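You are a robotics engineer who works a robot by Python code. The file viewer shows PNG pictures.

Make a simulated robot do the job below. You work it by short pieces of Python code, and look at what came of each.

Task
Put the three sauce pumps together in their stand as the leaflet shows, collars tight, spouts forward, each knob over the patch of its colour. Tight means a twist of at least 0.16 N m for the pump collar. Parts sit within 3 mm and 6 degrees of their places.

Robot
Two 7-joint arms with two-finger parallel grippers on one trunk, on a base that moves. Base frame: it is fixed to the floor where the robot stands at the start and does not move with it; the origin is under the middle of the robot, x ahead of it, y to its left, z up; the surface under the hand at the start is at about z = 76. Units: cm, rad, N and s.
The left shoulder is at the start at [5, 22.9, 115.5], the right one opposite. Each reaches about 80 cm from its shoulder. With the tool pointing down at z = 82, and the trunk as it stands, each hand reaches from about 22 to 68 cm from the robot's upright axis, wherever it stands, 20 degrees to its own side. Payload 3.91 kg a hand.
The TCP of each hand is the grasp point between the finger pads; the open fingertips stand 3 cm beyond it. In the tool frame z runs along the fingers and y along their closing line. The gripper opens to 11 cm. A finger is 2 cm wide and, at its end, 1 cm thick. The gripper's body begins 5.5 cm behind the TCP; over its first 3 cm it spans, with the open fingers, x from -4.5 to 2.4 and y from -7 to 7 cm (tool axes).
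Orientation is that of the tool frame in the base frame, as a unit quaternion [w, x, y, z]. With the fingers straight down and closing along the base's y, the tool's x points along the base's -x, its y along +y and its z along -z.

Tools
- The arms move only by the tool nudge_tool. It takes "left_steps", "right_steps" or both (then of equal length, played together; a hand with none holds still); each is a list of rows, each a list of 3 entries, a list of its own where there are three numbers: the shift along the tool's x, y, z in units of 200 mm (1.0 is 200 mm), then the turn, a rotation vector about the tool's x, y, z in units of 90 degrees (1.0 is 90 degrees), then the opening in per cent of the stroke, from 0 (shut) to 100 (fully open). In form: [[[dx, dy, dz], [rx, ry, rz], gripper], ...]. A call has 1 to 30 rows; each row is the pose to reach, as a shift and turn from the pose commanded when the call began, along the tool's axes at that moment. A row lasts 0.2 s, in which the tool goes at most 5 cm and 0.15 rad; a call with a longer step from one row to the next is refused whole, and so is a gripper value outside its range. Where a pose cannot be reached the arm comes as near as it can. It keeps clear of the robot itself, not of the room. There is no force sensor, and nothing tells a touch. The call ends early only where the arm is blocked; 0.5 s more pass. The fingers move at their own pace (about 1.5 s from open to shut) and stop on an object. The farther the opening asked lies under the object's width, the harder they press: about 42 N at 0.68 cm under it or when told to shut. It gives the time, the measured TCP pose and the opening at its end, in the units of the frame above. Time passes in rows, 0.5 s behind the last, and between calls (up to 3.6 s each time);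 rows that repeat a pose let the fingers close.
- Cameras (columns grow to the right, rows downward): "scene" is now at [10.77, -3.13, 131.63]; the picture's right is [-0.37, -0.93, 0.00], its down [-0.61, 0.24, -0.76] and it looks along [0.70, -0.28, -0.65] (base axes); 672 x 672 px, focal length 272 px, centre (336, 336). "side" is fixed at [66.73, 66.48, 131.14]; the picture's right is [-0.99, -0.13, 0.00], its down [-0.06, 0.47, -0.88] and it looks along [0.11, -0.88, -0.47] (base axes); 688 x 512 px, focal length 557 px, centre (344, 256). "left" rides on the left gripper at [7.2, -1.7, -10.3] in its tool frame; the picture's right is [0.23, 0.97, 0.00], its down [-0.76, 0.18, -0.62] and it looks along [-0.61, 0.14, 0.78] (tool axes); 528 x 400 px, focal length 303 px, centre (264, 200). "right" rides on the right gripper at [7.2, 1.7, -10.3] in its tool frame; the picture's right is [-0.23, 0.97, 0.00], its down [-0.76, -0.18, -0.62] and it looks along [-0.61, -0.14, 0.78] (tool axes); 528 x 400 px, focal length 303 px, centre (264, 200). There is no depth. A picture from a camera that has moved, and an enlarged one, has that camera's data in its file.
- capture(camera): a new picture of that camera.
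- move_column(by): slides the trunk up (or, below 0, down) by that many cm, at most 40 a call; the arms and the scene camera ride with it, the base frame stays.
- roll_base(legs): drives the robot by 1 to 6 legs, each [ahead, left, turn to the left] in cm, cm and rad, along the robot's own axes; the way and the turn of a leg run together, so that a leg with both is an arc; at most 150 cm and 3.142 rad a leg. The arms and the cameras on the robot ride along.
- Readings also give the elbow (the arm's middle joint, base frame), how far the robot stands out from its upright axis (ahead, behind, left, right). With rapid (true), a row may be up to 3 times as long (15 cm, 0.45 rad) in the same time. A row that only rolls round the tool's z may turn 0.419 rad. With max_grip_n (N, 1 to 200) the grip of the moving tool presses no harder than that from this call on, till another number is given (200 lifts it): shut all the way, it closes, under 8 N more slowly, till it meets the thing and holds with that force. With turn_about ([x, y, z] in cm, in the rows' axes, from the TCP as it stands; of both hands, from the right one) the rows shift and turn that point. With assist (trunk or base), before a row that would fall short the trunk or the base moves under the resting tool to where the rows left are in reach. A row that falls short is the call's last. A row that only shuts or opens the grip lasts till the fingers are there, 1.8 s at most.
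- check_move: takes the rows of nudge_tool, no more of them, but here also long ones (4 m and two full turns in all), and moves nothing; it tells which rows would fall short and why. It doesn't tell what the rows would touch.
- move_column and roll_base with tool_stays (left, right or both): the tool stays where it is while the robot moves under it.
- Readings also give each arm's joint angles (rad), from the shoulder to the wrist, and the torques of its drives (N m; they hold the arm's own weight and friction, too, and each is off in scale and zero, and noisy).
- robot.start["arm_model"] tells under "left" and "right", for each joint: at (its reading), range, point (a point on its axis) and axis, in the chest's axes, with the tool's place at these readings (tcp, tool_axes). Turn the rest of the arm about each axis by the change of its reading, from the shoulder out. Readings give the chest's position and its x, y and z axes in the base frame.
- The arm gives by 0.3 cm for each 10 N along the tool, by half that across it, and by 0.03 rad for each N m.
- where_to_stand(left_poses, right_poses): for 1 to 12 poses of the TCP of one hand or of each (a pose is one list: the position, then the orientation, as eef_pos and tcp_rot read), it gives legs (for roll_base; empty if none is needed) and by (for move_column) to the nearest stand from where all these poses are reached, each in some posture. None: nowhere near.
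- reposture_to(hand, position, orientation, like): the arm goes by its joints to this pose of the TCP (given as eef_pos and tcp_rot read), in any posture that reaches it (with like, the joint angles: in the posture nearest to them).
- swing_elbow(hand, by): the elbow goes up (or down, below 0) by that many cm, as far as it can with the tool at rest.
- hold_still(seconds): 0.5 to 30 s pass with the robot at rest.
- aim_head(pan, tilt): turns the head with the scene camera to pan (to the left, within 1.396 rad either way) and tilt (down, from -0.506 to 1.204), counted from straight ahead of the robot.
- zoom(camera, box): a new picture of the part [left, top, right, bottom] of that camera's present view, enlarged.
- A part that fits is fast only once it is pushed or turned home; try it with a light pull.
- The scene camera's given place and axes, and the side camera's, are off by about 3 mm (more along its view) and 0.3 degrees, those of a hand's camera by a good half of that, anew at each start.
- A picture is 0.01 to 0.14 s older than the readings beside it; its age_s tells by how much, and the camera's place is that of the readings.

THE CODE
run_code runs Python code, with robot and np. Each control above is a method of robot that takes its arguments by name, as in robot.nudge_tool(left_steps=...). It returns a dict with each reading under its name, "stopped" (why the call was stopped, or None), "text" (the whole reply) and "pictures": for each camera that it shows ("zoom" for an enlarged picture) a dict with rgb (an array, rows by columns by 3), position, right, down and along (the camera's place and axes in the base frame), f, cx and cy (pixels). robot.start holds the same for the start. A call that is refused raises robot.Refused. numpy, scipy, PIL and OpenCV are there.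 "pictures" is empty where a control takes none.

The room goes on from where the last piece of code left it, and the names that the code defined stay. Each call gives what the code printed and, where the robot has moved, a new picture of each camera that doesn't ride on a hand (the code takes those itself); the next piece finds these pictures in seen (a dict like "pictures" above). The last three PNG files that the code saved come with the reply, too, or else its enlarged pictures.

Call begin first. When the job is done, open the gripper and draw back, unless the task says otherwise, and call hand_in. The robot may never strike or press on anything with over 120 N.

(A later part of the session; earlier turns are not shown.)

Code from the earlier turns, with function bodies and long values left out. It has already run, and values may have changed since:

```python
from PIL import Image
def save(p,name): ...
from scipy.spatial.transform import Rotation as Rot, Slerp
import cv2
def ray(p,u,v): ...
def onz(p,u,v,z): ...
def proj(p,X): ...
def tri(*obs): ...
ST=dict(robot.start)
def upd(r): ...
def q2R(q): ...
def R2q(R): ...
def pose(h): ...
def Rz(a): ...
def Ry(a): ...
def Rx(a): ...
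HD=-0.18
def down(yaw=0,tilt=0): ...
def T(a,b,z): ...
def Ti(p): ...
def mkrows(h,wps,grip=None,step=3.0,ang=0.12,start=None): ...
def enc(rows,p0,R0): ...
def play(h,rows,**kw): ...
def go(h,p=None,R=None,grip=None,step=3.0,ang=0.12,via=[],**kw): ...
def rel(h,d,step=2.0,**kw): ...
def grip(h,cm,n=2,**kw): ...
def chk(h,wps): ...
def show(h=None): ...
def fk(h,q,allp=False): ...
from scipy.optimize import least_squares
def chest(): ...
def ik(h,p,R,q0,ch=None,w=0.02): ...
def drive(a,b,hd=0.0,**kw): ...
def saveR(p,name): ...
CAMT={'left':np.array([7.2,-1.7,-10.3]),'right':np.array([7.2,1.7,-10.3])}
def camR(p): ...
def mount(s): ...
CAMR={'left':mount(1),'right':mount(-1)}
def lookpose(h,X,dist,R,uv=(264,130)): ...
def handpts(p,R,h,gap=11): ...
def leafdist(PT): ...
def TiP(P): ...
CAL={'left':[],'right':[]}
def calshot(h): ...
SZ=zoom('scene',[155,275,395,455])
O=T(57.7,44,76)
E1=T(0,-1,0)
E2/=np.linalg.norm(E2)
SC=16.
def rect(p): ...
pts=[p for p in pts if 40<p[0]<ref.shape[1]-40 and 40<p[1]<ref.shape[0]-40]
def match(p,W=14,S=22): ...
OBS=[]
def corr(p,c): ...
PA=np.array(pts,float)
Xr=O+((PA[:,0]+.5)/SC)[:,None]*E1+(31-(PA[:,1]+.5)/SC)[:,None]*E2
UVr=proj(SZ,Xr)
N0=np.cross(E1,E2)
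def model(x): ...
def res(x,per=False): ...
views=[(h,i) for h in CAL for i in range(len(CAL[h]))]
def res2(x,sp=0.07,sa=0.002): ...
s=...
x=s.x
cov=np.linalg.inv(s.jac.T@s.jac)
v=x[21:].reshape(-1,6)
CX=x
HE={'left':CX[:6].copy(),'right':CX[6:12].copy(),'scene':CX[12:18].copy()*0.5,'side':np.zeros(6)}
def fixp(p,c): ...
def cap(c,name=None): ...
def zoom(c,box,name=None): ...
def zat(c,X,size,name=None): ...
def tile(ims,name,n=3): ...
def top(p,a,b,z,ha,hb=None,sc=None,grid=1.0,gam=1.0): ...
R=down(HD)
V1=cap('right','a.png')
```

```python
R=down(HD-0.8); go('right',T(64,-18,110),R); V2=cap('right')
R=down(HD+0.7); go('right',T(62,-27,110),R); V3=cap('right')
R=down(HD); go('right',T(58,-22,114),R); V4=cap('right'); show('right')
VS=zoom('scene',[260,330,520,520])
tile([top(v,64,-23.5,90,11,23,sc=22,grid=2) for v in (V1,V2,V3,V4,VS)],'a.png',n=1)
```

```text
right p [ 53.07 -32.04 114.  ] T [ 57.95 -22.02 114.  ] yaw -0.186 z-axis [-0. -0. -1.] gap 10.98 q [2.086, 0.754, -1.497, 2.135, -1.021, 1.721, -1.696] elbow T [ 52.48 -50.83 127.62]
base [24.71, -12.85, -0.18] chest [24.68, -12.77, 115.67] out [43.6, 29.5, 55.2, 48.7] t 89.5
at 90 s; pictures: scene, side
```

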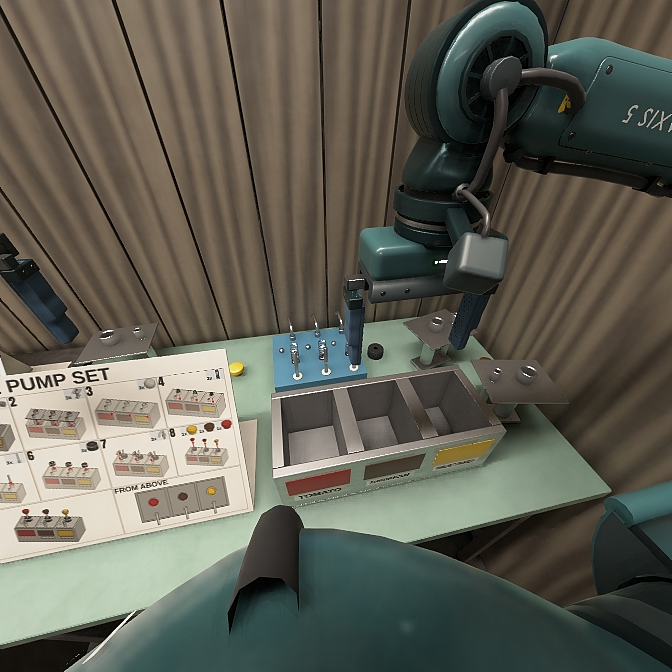

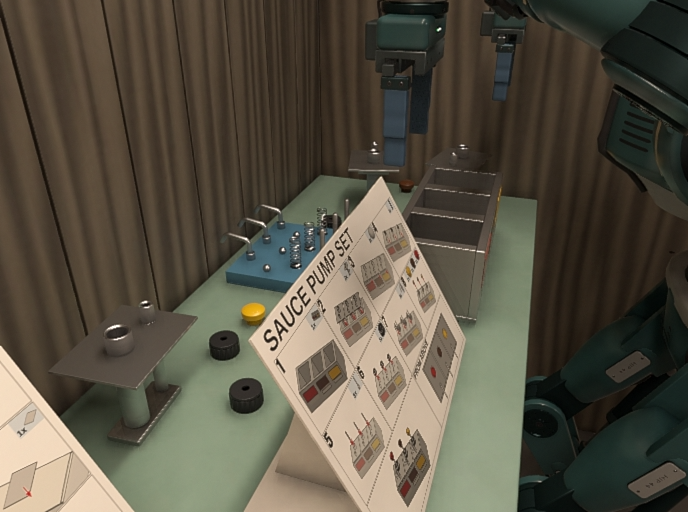

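View /workdir/runs/start0/a.png

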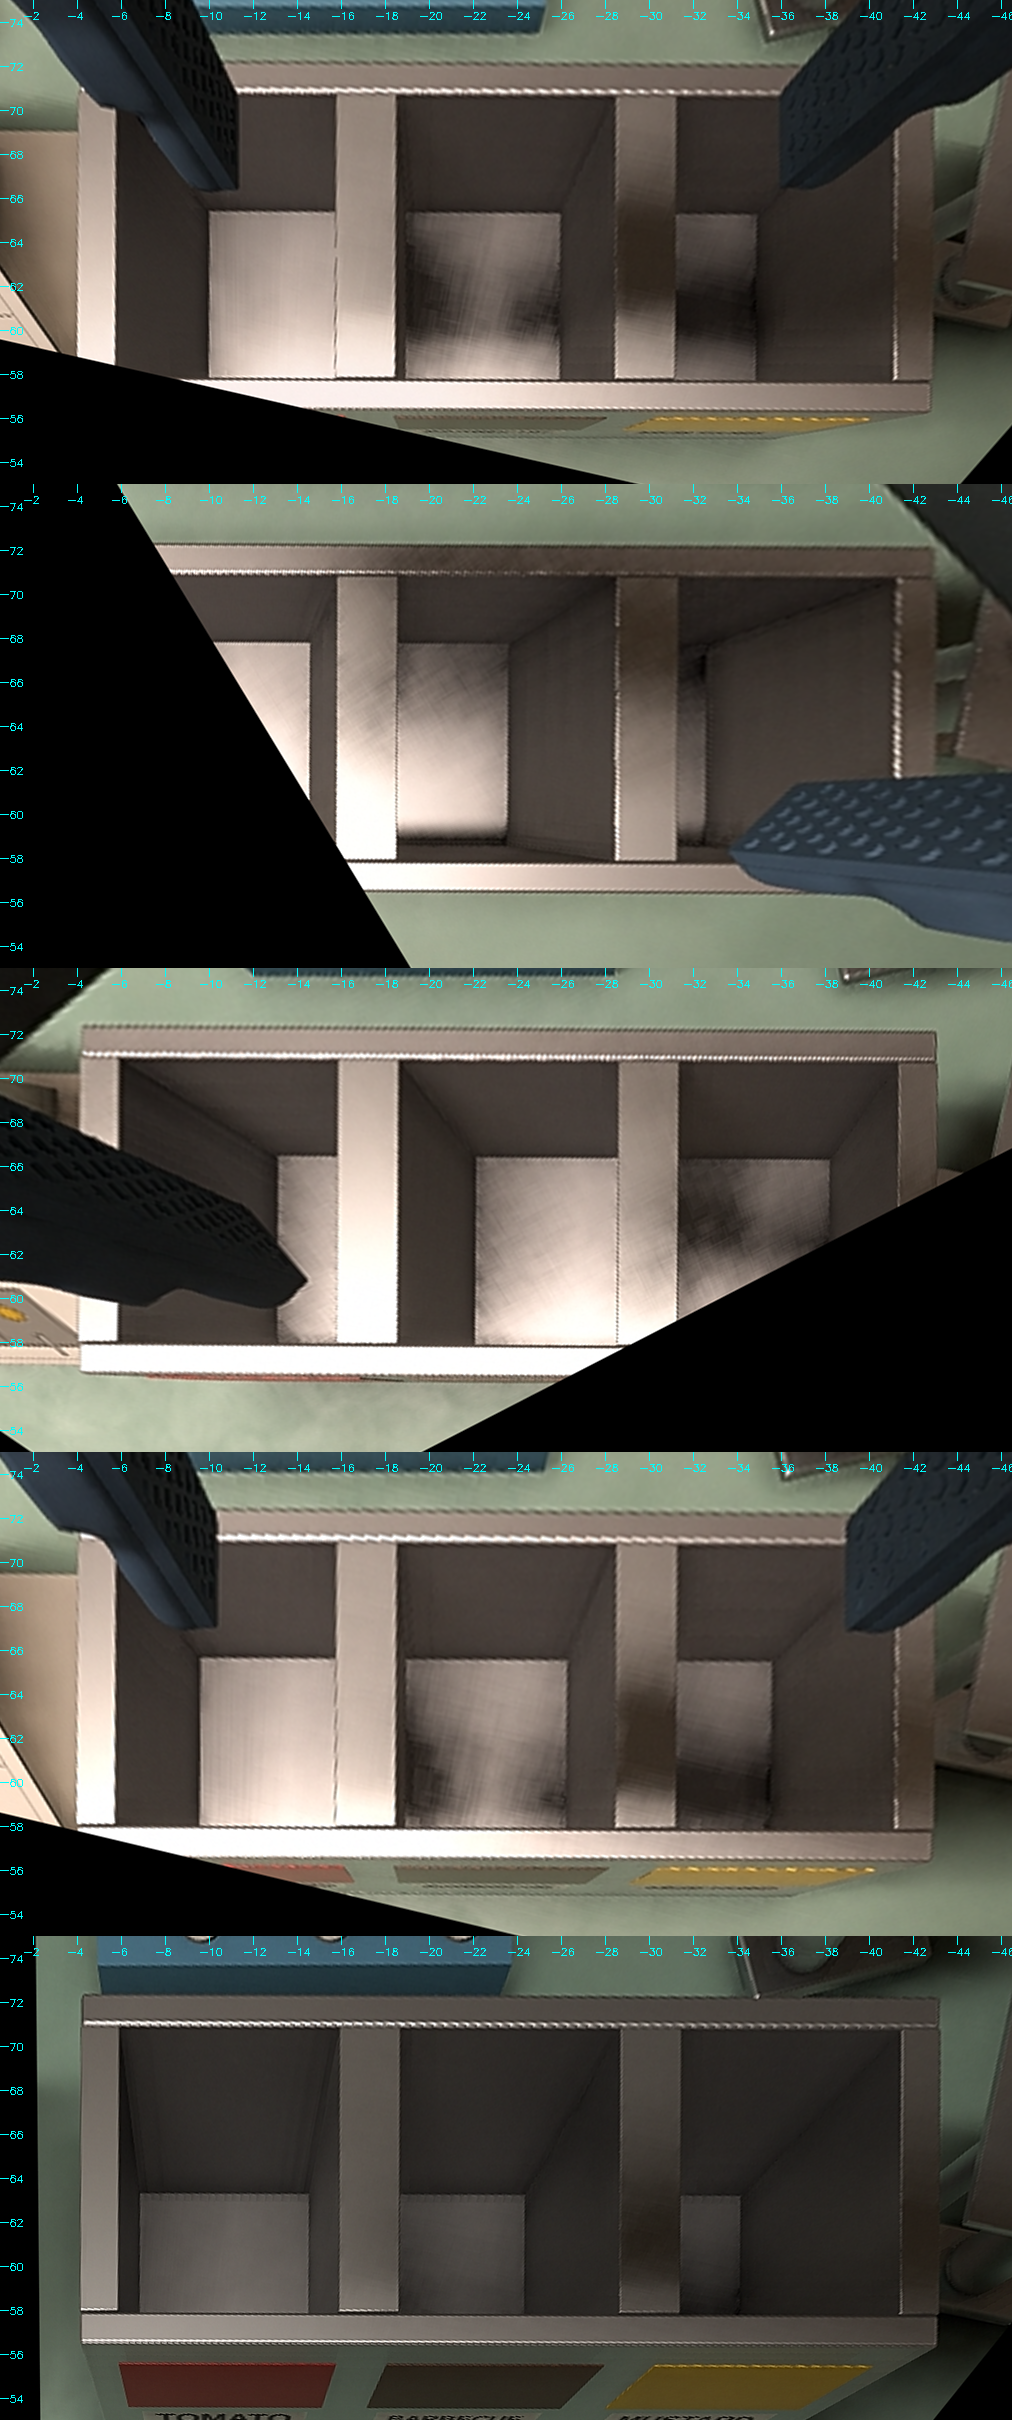

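```python
SLOT=[np.array([64.47,-10.83]),np.array([64.40,-23.55]),np.array([64.33,-36.28])]; SYAW=HD-0.005
S=zoom('scene',[395,290,585,440],'a.png')
def predict(h,wps,q=None,ch=None,pr=True):
    q=np.array(ST[h+'_joint angles'] if q is None else q); out=[]
    c,Rc=ch or chest(); p0,R0=fk(h,q)
    rows=mkrows(h,wps,step=5,ang=0.25,start=(c+Rc@p0,Rc@R0)); emax=0; B=[];LD=[]
    for p,R,g in rows:
        q,e,el=ik(h,p,R,q,ch); emax=max(emax,e)
        pts=c+fk(h,q,True)[2]@Rc.T; arm=np.vstack([np.linspace(pts[1],pts[3],6),np.linspace(pts[3],pts[5],10)]); A=TiP(arm); H=TiP(handpts(p,R,h))
        B.append(min(A[:,1].min()-7,H[:,1].min())); LD.append(min(leafdist(A).min()-6,leafdist(H).min()))
    if pr: print(h,'q',q,'err %.2f'%emax,'elbow',Ti(el),'min b %.1f'%min(B),'leaflet %.1f'%min(LD))
    return q
q=predict('right',[(T(66,-50,104),down(HD-1.5))])
q=predict('right',[(T(66,-55,95),down(HD-1.5))],q)
q=predict('right',[(T(85,-45,104),down(HD-1.3))],q)
q=predict('right',[(T(85,-45,95),down(HD-1.3))],q)
```

```text
right q [ 1.96  1.4  -1.77  1.85 -1.46  1.73 -1.19] err 0.00 elbow [ 38.56 -61.22 118.07] min b -68.2 leaflet 24.7
right q [ 1.81  1.46 -1.88  1.76 -1.56  1.49 -1.35] err 0.00 elbow [ 36.78 -61.66 116.3 ] min b -68.7 leaflet 43.1
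right q [ 1.81  0.73 -1.79  0.98 -1.39  1.62 -1.6 ] err 0.00 elbow [ 55.46 -50.18 121.06] min b -67.7 leaflet 39.1
right q [ 1.66  0.74 -1.82  1.02 -1.42  1.45 -1.59] err 0.00 elbow [ 55.66 -50.6  117.33] min b -57.6 leaflet 37.8
at 90 s; pictures: a.png
```

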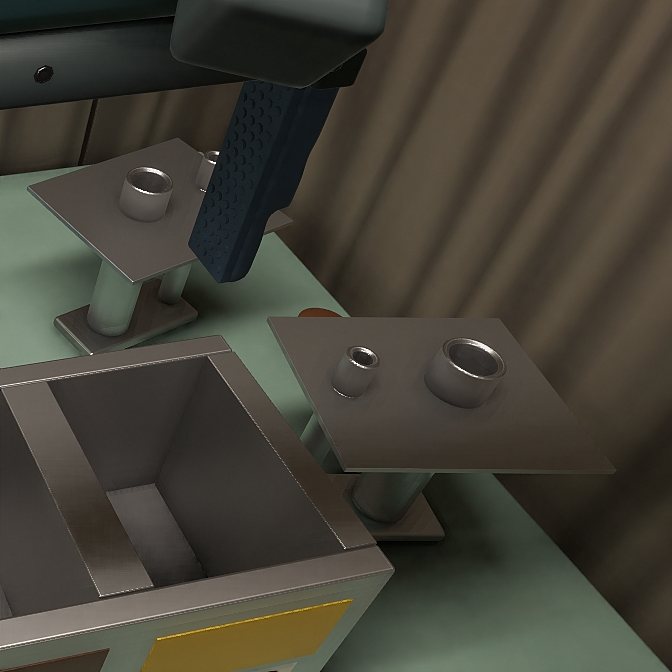

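```python
drive(28,4)
q=predict('right',[(T(64,-45,106),down(HD-1.5))])
q=predict('right',[(T(66,-55,95),down(HD-1.5))],q)
q=predict('right',[(T(85,-45,104),down(HD-1.3))],q)
q=predict('right',[(T(85,-45,95),down(HD-1.3))],q)
go('right',T(64,-35,108),down(HD-1.5)); show('right')
go('right',T(64,-48,104),down(HD-1.5)); show('right')
B1=zat('right',T(65,-54,90),24); 
tile([B1,top(B1,65,-54,89.5,11,grid=2)],'a.png')
```

```text
at [27.76  3.34  0.  ] -0.0040000000000000036
right q [ 2.    1.54 -1.71  1.78 -1.5   1.85 -1.39] err 0.00 elbow [ 35.58 -50.15 116.67] min b -57.1 leaflet 16.1
right q [ 1.81  1.52 -1.88  1.42 -1.55  1.5  -1.74] err 0.00 elbow [ 36.42 -50.08 115.98] min b -62.0 leaflet 39.6
right q [ 1.8   0.79 -1.81  0.7  -1.41  1.65 -1.95] err 0.00 elbow [ 55.49 -39.9  120.47] min b -60.0 leaflet 38.3
right q [ 1.63  0.82 -1.81  0.75 -1.4   1.47 -1.93] err 0.00 elbow [ 55.4  -40.51 116.68] min b -52.0 leaflet 37.8
right p [ 56.75 -45.88 107.93] T [ 64.05 -34.98 107.93] yaw -1.681 z-axis [ 0.    0.01 -1.  ] gap 10.98 q [1.99, 1.424, -1.653, 1.983, -1.368, 1.845, -1.056] elbow T [ 39.19 -49.43 118.42]
base [27.92, -1.65, -0.184] chest [28.23, -1.15, 115.91] out [43.6, 29.5, 55.3, 59.4] t 94.5
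right p [ 54.26 -58.69 104.24] T [ 63.89 -48.03 104.24] yaw -1.676 z-axis [-0.01 -0.   -1.  ] gap 10.98 q [1.883, 1.573, -1.653, 1.709, -1.543, 1.806, -1.504] elbow T [ 34.72 -50.14 116.16]
base [27.92, -1.65, -0.184] chest [28.23, -1.15, 115.91] out [43.6, 29.5, 55.3, 58.9] t 95.9
at 96 s; pictures: scene, side, a.png
```

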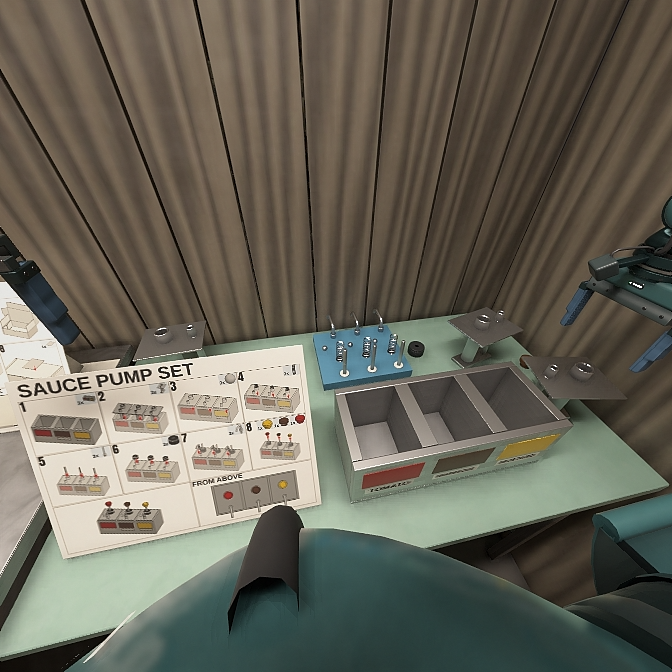

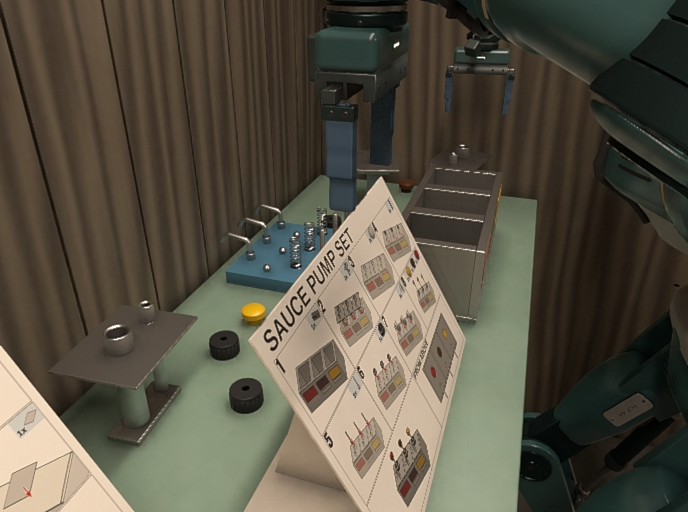

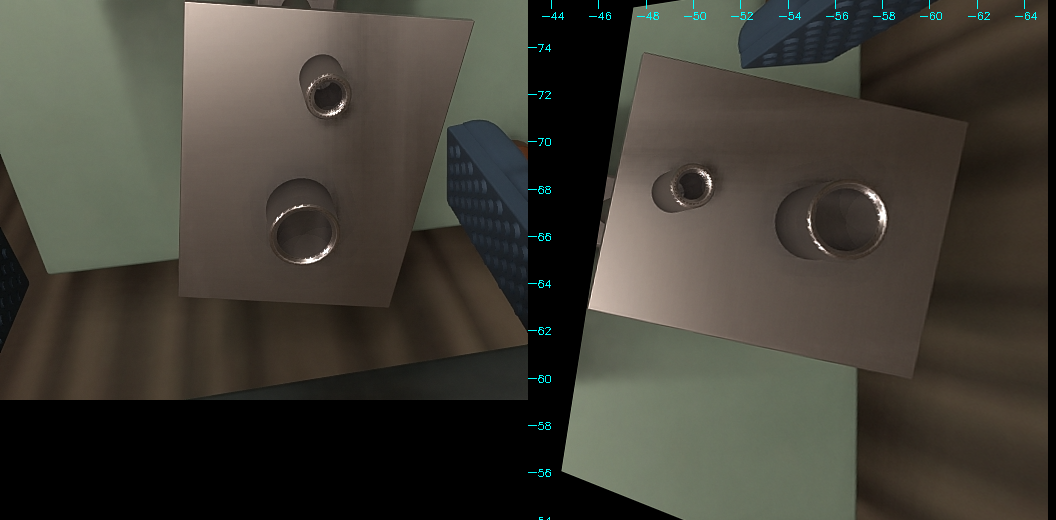

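```python
go('right',T(61,-49,104),down(HD-0.6)); B2=zat('right',T(66.5,-54,90),26)
go('right',T(71,-50,104),down(HD-2.3)); B3=zat('right',T(66.5,-54,90),26); show('right')
tile([B1,B2,B3],'a.png')
```

```text
right p [ 60.99 -62.08 103.97] T [ 71.12 -50.16 103.97] yaw -2.475 z-axis [-0.    0.01 -1.  ] gap 10.98 q [1.798, 1.351, -1.632, 1.374, -1.55, 1.74, -0.824] elbow T [ 41.42 -48.84 118.06]
base [27.91, -1.65, -0.184] chest [28.2, -1.24, 116.29] out [51.8, 29.5, 55.3, 59.6] t 101.4
at 101 s; pictures: scene, side, a.png
```

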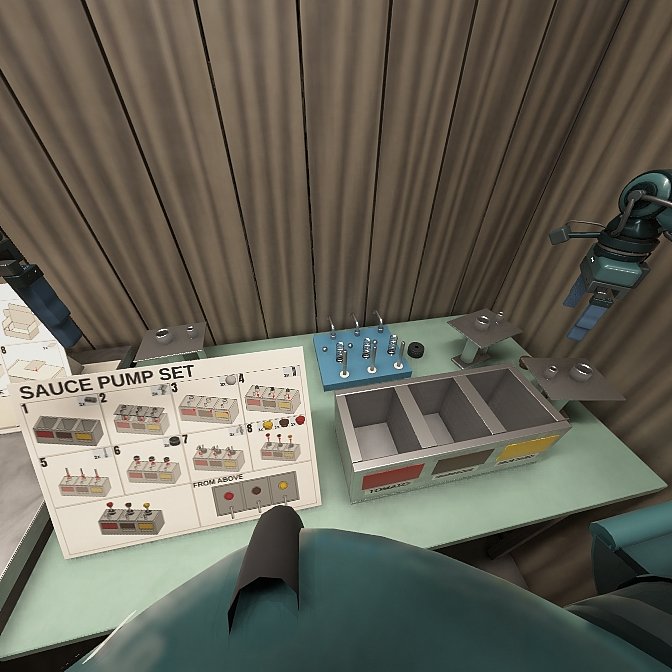

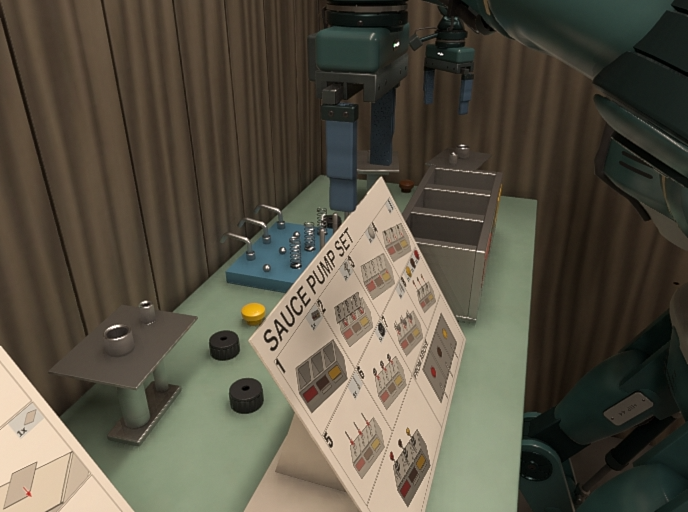

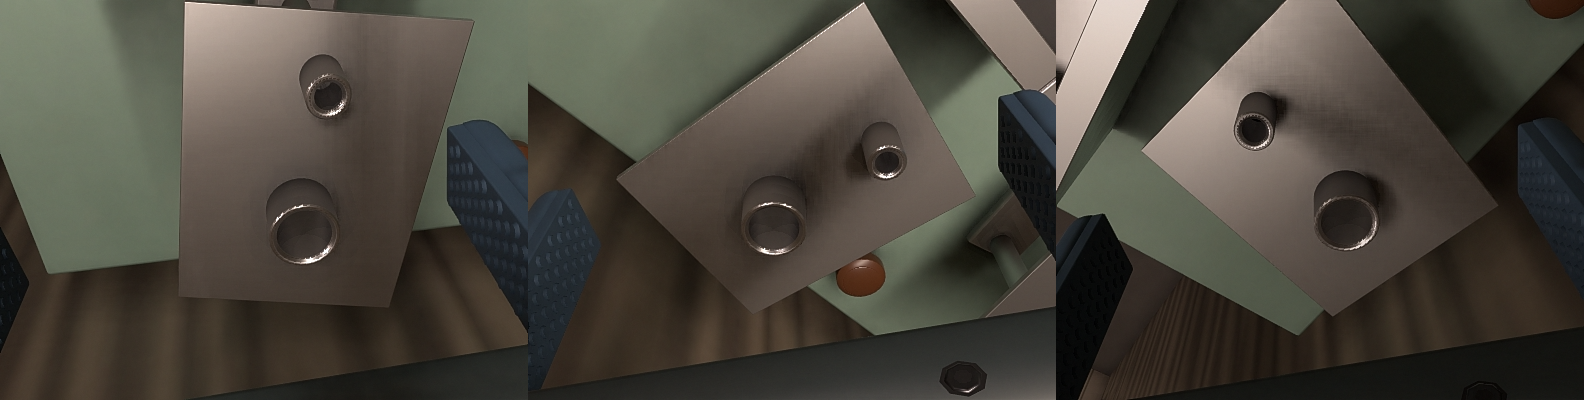

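```python
def triT(*o):
    X,e=tri(*o); print(Ti(X),e); return Ti(X)
c1=triT((B1,185,2),(B2,864-528,2),(B3,1142-1056,151))
c2=triT((B1,474,19),(B2,976-528,196))
c3=triT((B1,389,307),(B2,752-528,314),(B3,1498-1056,205))
c4=triT((B1,179,296),(B2,617-528,179),(B3,1332-1056,316))
nk=triT((B1,304,234),(B2,775-528,228),(B3,1346-1056,223))
ol=triT((B1,329,96),(B2,888-528,162),(B3,1254-1056,131))
print([np.linalg.norm(a-b).round(2) for a,b in [(c1,c2),(c2,c3),(c3,c4),(c4,c1)]])
cen=(c1+c2+c3+c4)/4; ax=(c1+c2-c3-c4); ax[2]=0; ax/=np.linalg.norm(ax); print(cen,ax,np.arctan2(ax[1],ax[0]),(nk-cen)@ax,(ol-cen)@ax,np.cross(ax,nk-cen)[2],np.cross(ax,ol-cen)[2])
tile([top(b,nk[0],nk[1]+2.5,nk[2],5,gam=.7) for b in (B1,B2,B3)],'a.png')
```

```text
[ 62.81 -45.72  88.3 ] [0.07 0.08 0.01]
[ 74.12 -48.1   88.38] [0.05 0.05]
[ 71.01 -62.4   88.38] [0.11 0.07 0.04]
[ 59.74 -59.89  88.43] [0.1  0.07 0.03]
[ 66.59 -55.46  90.88] [0.07 0.09 0.02]
[ 67.95 -49.33  90.89] [0.09 0.1  0.02]
[np.float64(11.55), np.float64(14.64), np.float64(11.55), np.float64(14.5)]
[ 66.92 -54.03  88.37] [0.21 0.98 0.  ] 1.357285621760894 -1.4748608966445258 4.808938720566068 0.017409314140092058 -0.009958115525147693
at 101 s; pictures: a.png
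```

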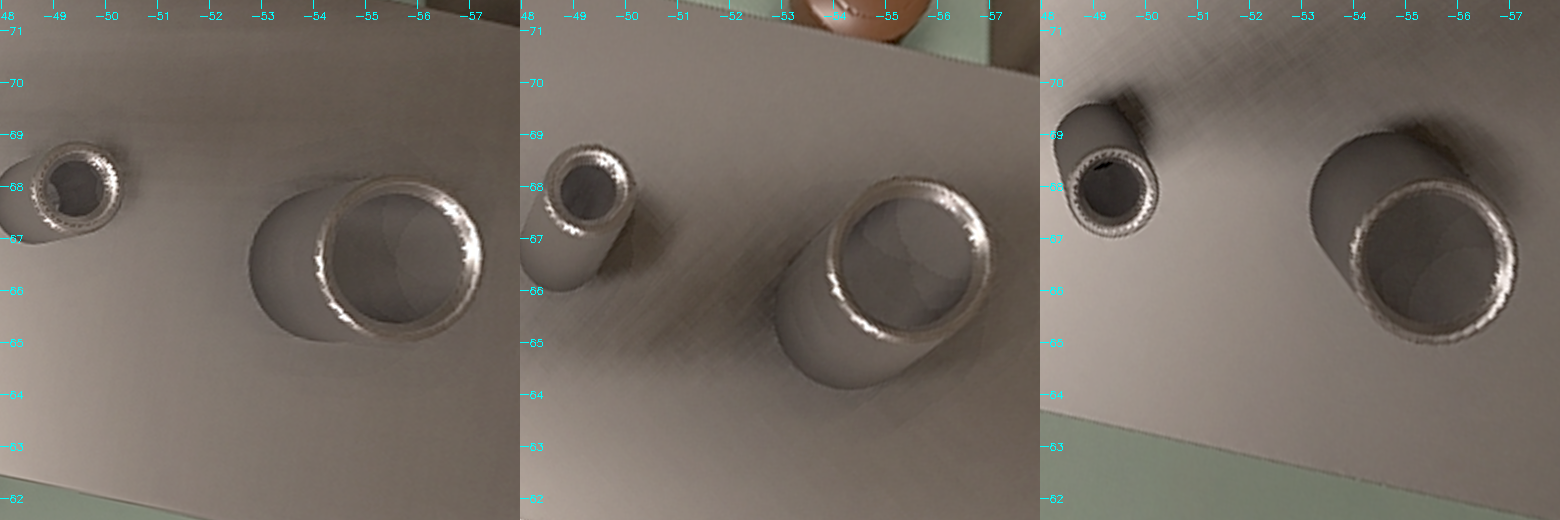

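```python
from scipy.ndimage import map_coordinates, gaussian_filter
from scipy.optimize import minimize
def gray(p):
    if '_g' not in p: p['_g']=gaussian_filter(np.log(p['rgb'].astype(float).mean(2)+15),0.8)
    return p['_g']
def ringscore(p,c,z,r0,r1,arc=None,dr=0.02):
    th=np.linspace(0,2*np.pi,90,endpoint=False) if arc is None else np.linspace(arc[0],arc[1],70); rs=np.arange(r0,r1,dr)
    X=np.stack([c[0]+np.outer(np.cos(th),rs),c[1]+np.outer(np.sin(th),rs),np.full((len(th),len(rs)),z)],-1)@Rz(HD).T
    uv=proj(p,X)-.5; I=map_coordinates(gray(p),[uv[...,1],uv[...,0]],order=1,mode='nearest')
    g=np.sqrt(np.abs(np.diff(I,axis=1))+1e-4).mean(0); return np.sum(g**4),rs[1:]-dr/2,g
def ring(p,c,z,r0,r1,s=0.4,arc=None):
    gs=np.arange(-s,s+.01,0.05); sc=np.array([[ringscore(p,(c[0]+i,c[1]+j),z,r0,r1,arc)[0] for j in gs] for i in gs]); i,j=np.unravel_index(sc.argmax(),sc.shape)
    x0=np.array([c[0]+gs[i],c[1]+gs[j]])
    m=minimize(lambda x:-ringscore(p,x,z,r0,r1,arc)[0]/sc.max(),x0,method='Nelder-Mead',options=dict(xatol=.003,fatol=1e-4,initial_simplex=[x0,x0+[.03,0],x0+[0,.03]]))
    return m.x
def mark(im,a,b,ha,cs,hb=None):
    hb=hb or ha; sc=im.shape[0]/(2*ha); im=im.copy()
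    for c,r in cs:
        x,y=(b+hb-c[1])*sc-.5,(a+ha-c[0])*sc-.5
        for t in np.linspace(0,2*np.pi,24,endpoint=False): cv2.circle(im,(int(round(x+r*sc*np.cos(t))),int(round(y+r*sc*np.sin(t)))),1,(0,255,0),-1)
        cv2.drawMarker(im,(int(round(x)),int(round(y))),(0,255,0),cv2.MARKER_CROSS,9)
    return im
for b in (B1,B2,B3): print(ring(b,nk,nk[2],1.1,1.75),ring(b,ol,ol[2],.4,1.0))
YAW=HD+1.357-np.pi
go('right',T(66.6,-55.46,100),down(YAW),grip=55)
go('right',T(66.6,-55.46,95.5),down(YAW),step=1.5); show('right')
B4=zat('right',T(66.6,-54,90.9),12); n4=ring(B4,nk,nk[2],1.1,1.75)
print(n4,'tool',Ti(B4['tool'][0]))
tile([cap('right'),B4,mark(top(B4,*nk,3,gam=.7),nk[0],nk[1],3,[(n4,1.6)])],'a.png')
```

```text
[ 66.6  -55.64] [ 67.97 -49.45]
[ 66.57 -55.45] [ 67.92 -49.29]
[ 66.53 -55.49] [ 67.9  -49.32]
right p [ 55.62 -66.47  95.37] T [ 66.62 -55.44  95.37] yaw -1.961 z-axis [-0. -0. -1.] gap 6.09 q [1.627, 1.499, -1.686, 1.381, -1.559, 1.513, -1.478] elbow T [ 37.15 -49.73 116.09]
base [27.92, -1.65, -0.184] chest [28.21, -1.24, 116.29] out [44.7, 29.5, 55.3, 64.0] t 104.0
[ 66.64 -55.59] tool [ 66.65 -55.42  95.49]
at 104 s; pictures: scene, side, a.png
```

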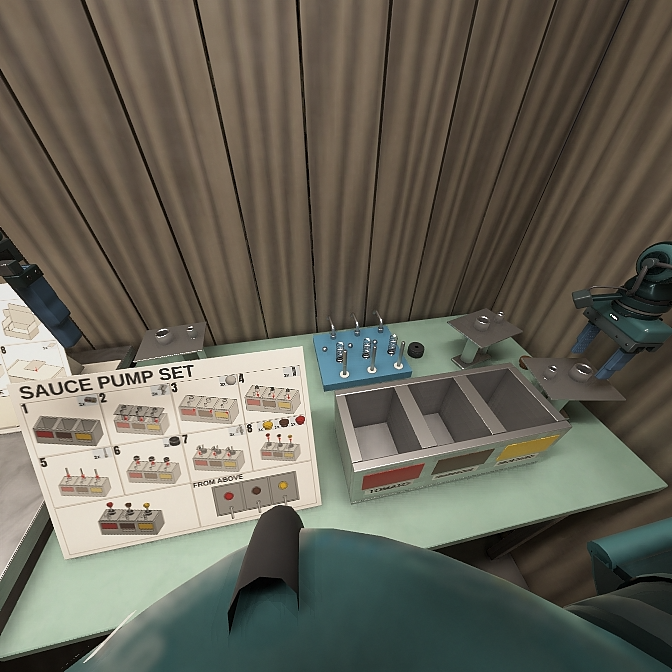

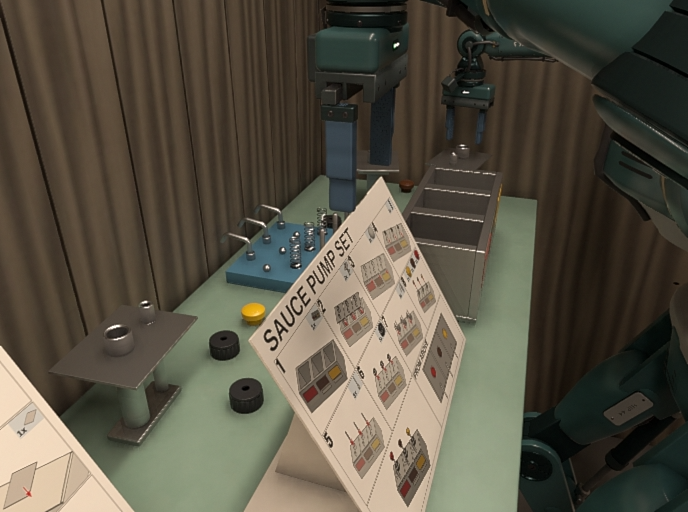

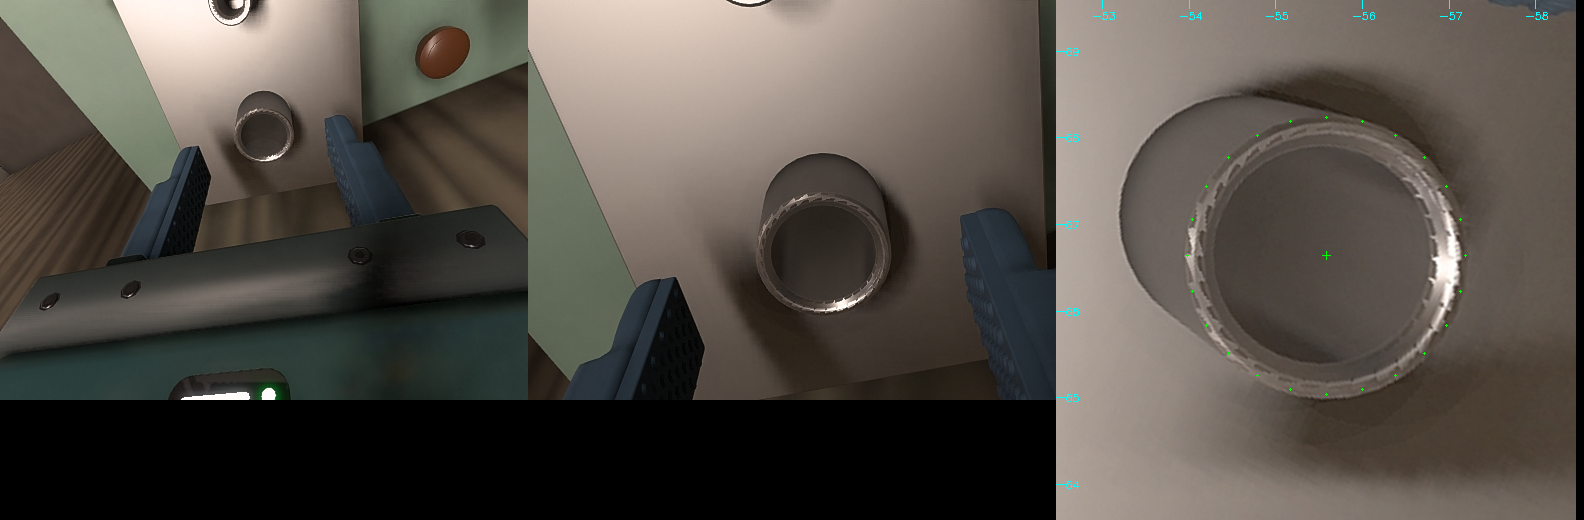

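```python
def relT(h,d,step=1.5,**kw): return rel(h,T(*d),step=step,**kw)
relT('right',[-0.02,-0.1,91.85-95.45],step=1.0)
tq0=np.array(ST['right_joint torques'])
G0=cap('right')
print(grip('right',0,n=3)); show('right')
G1=cap('right')
relT('right',[0,0,3],step=1.0); show('right'); print(tq0,ST['right_joint torques'])
G2=cap('right')
tile([G0,G1,G2],'a.png')
zoom('scene',[500,310,650,460],'b.png');
```

```text
3.2
right p [ 55.55 -66.59  91.92] T [ 66.57 -55.57  91.92] yaw -1.961 z-axis [-0. -0. -1.] gap 3.2 q [1.55, 1.485, -1.721, 1.36, -1.541, 1.405, -1.485] elbow T [ 37.31 -49.98 115.69]
base [27.92, -1.65, -0.184] chest [28.2, -1.24, 116.29] out [44.7, 29.5, 55.3, 64.2] t 106.6
right p [ 55.52 -66.55  94.97] T [ 66.54 -55.54  94.97] yaw -1.961 z-axis [-0.   -0.01 -1.  ] gap 3.2 q [1.593, 1.497, -1.669, 1.375, -1.562, 1.499, -1.48] elbow T [ 37.03 -49.76 116.13]
base [27.92, -1.65, -0.184] chest [28.23, -1.29, 116.28] out [44.7, 29.5, 55.3, 64.2] t 107.7
[ 7.54  1.23  5.97  0.2  -0.1  -0.19  0.06] [9.67, -0.31, 7.72, 0.09, 0.02, -0.15, 0.06]
at 108 s; pictures: scene, side, a.png, b.png
```

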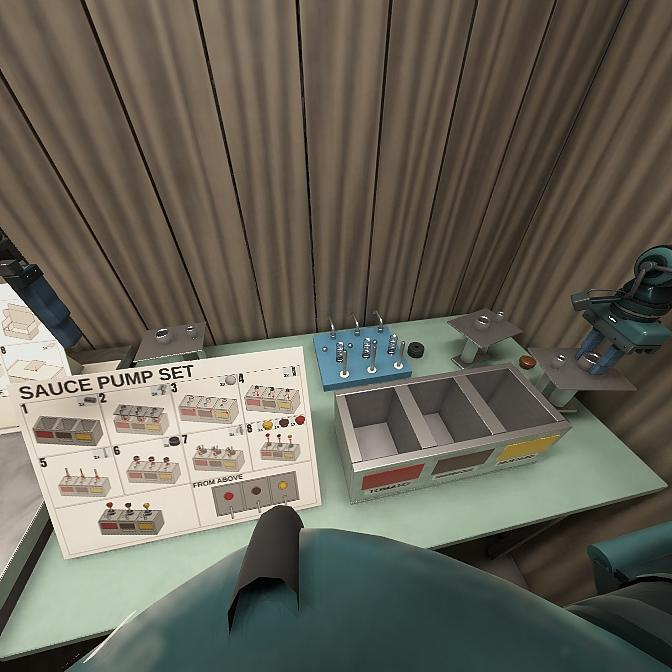

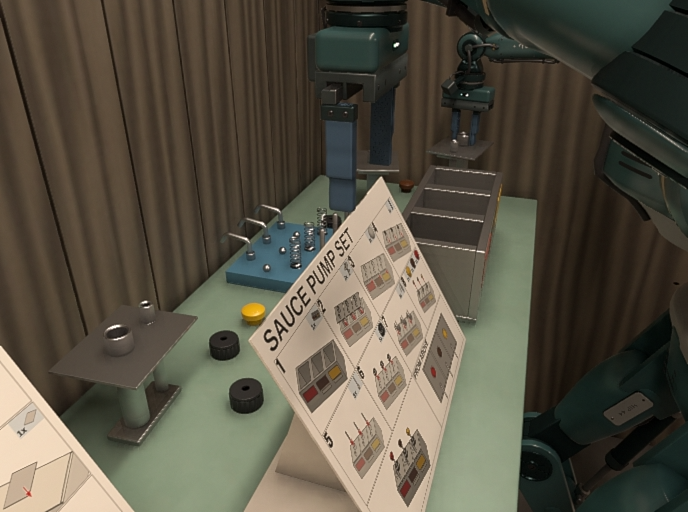

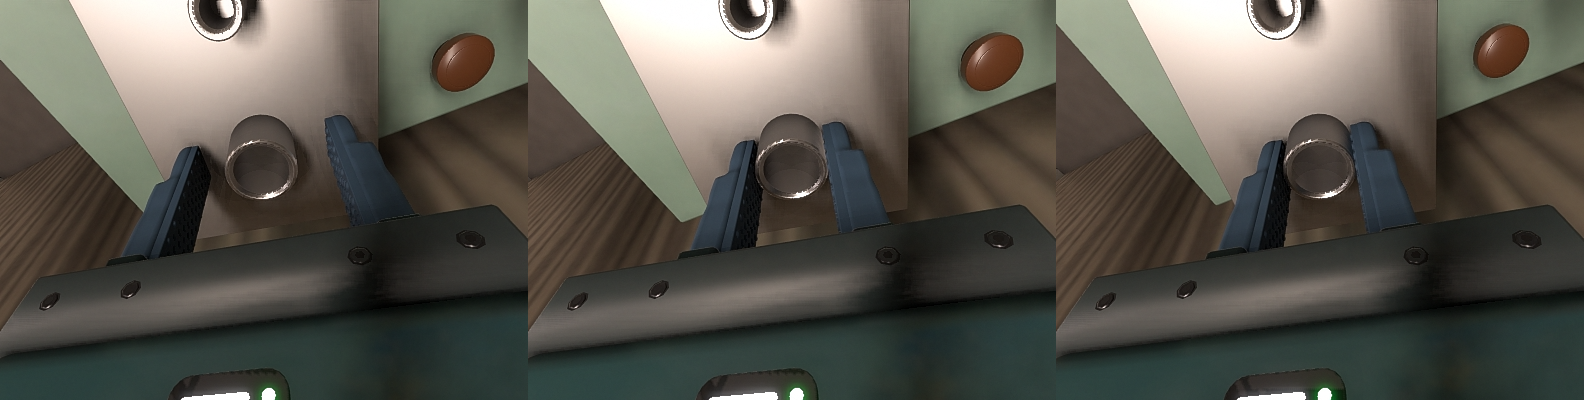

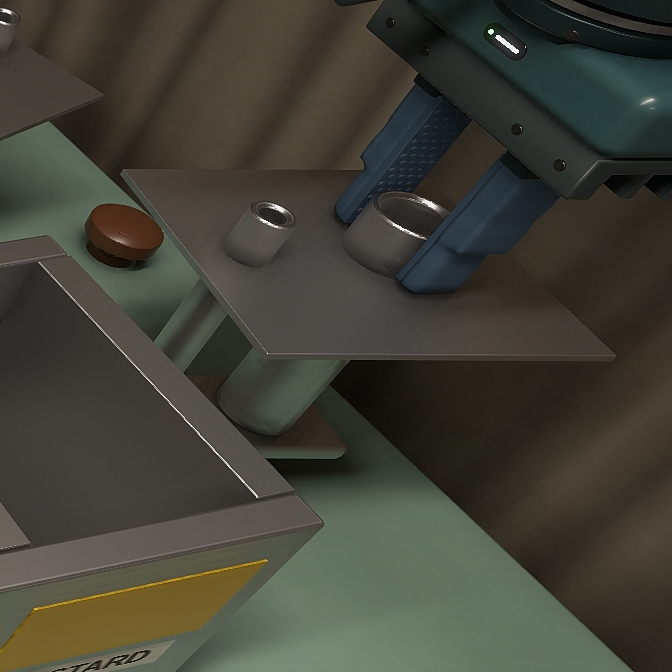

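```python
go('right',T(66.6,-55.5,108.8),down(YAW),step=2)
go('right',T(66,-45,108.8),down(YAW+0.3),step=2,ang=0.08)
NK=[s+1.48*np.array([np.cos(SYAW-HD),np.sin(SYAW-HD)]) for s in SLOT]
go('right',T(*NK[2],108.8),down(SYAW),step=2,ang=0.08); show('right')
G3=cap('right','a.png')
zoom('scene',[400,230,650,480],'b.png'); zoom('side',[380,80,540,260],'c.png');
```

```text
right p [ 58.31 -47.53 109.03] T [ 65.88 -36.32 109.03] yaw -0.186 z-axis [-0.01 -0.   -1.  ] gap 3.2 q [1.677, 1.379, -1.318, 1.894, -1.433, 1.908, -2.594] elbow T [ 41.06 -48.88 118.06]
base [27.92, -1.65, -0.184] chest [28.14, -1.28, 116.53] out [43.7, 29.5, 55.4, 59.2] t 115.4
at 115 s; pictures: scene, side, a.png, b.png, c.png
```

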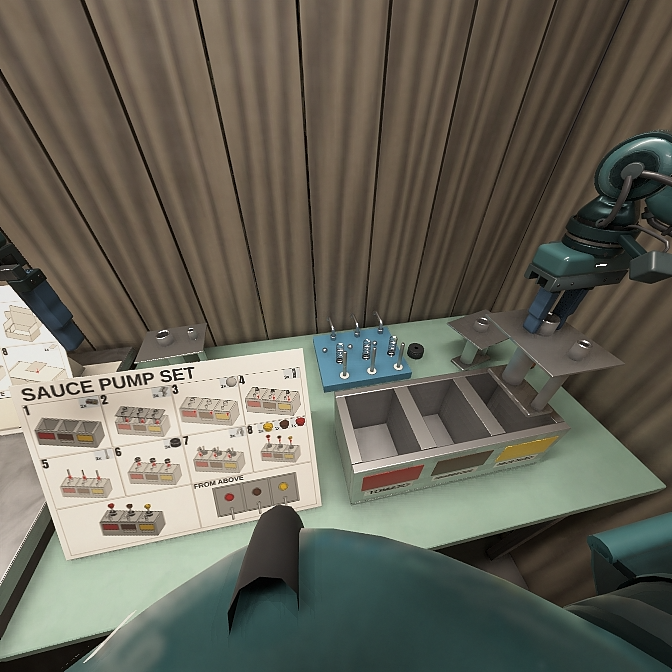

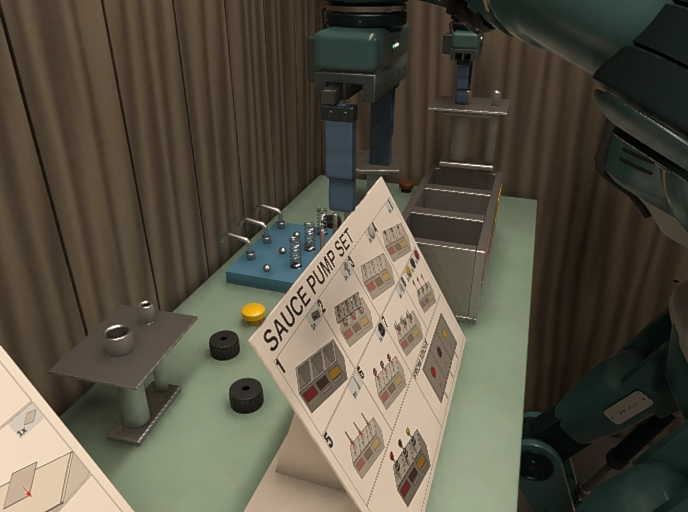

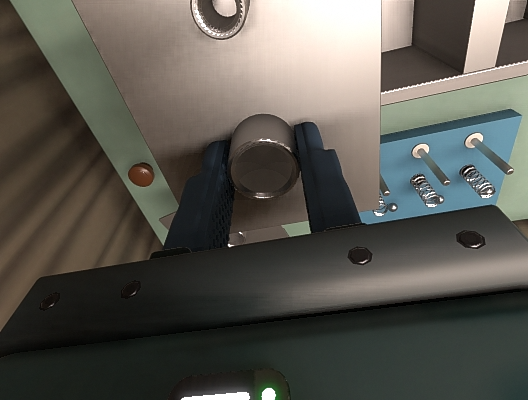

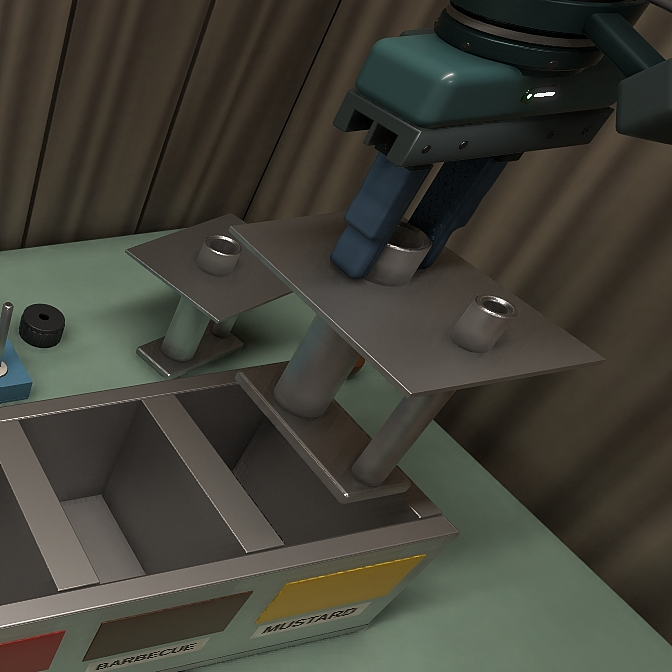

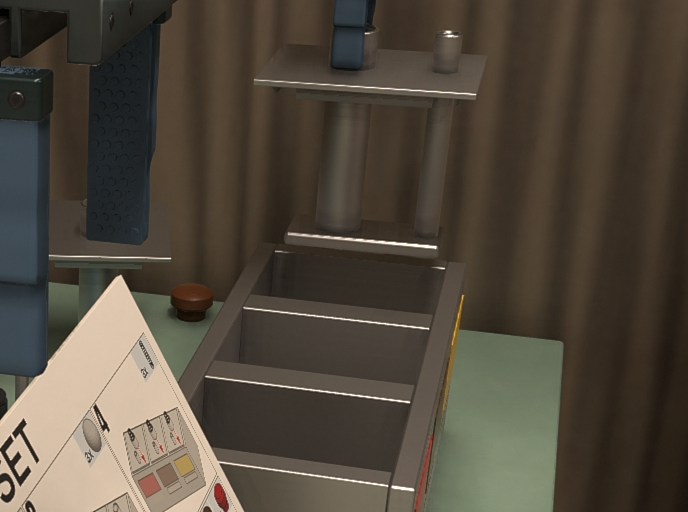

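```python
def lines(p,segs,col=(0,255,0),im=None,dot=True):
    im=(p['rgb'].astype(np.uint8).copy() if im is None else im)
    for A,B in segs:
        n=max(2,int(np.linalg.norm(np.array(A)-B)/0.5))
        for u,v in proj(p,np.linspace(A,B,n)):
            if 0<=u<im.shape[1] and 0<=v<im.shape[0]: cv2.circle(im,(int(u),int(v)),1,col,-1)
    return im
def rectsegs(c,la,lb,z,yaw=None):
    yaw=SYAW if yaw is None else yaw; C=T(c[0],c[1],z); P=[C+Rz(yaw)@np.array([i*la/2,j*lb/2,0]) for i,j in[(1,1),(1,-1),(-1,-1),(-1,1)]]
    return [(P[i],P[(i+1)%4]) for i in range(4)]
STAND=sum([rectsegs(s,13,10,90) for s in SLOT],[])+rectsegs(SLOT[1],15.8,38.9,90)
go('right',T(*NK[2],104),down(SYAW),step=1.5)
go('right',T(*NK[2],96.5),down(SYAW),step=1.5); show('right')
G4=cap('right'); tp,tR=G4['tool']; zt=tp[2]-(91.92-90.88)
Zn=zoom('right',[200,110,330,208]); n=ring(Zn,Ti(tp),zt,1.1,1.75); print('neck',n,'tool',Ti(tp),'target',NK[2])
im=lines(G4,STAND); im=lines(G4,rectsegs(n-[1.48,0],14.6,11.55,zt-2.5),(255,0,255),im)
Image.fromarray(im).resize((1056,800),Image.BICUBIC).save('a.png')
S=zoom('scene',[460,310,620,470]); Image.fromarray(lines(S,rectsegs(n-[1.48,0],14.6,11.55,zt-2.5),(255,0,255),lines(S,STAND))).save('b.png')
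zoom('side',[400,120,520,210],'c.png');
```

```text
right p [ 58.16 -47.61  96.66] T [ 65.74 -36.43  96.66] yaw -0.186 z-axis [-0. -0. -1.] gap 3.2 q [1.421, 1.445, -1.443, 1.967, -1.599, 1.56, -2.613] elbow T [ 38.73 -49.53 116.04]
base [27.92, -1.65, -0.184] chest [28.13, -1.27, 116.53] out [43.7, 29.5, 55.4, 59.5] t 118.0
neck [ 65.85 -36.43] tool [ 65.76 -36.43  96.54] target [ 65.81 -36.29]
at 118 s; pictures: scene, side, a.png, b.png, c.png
```

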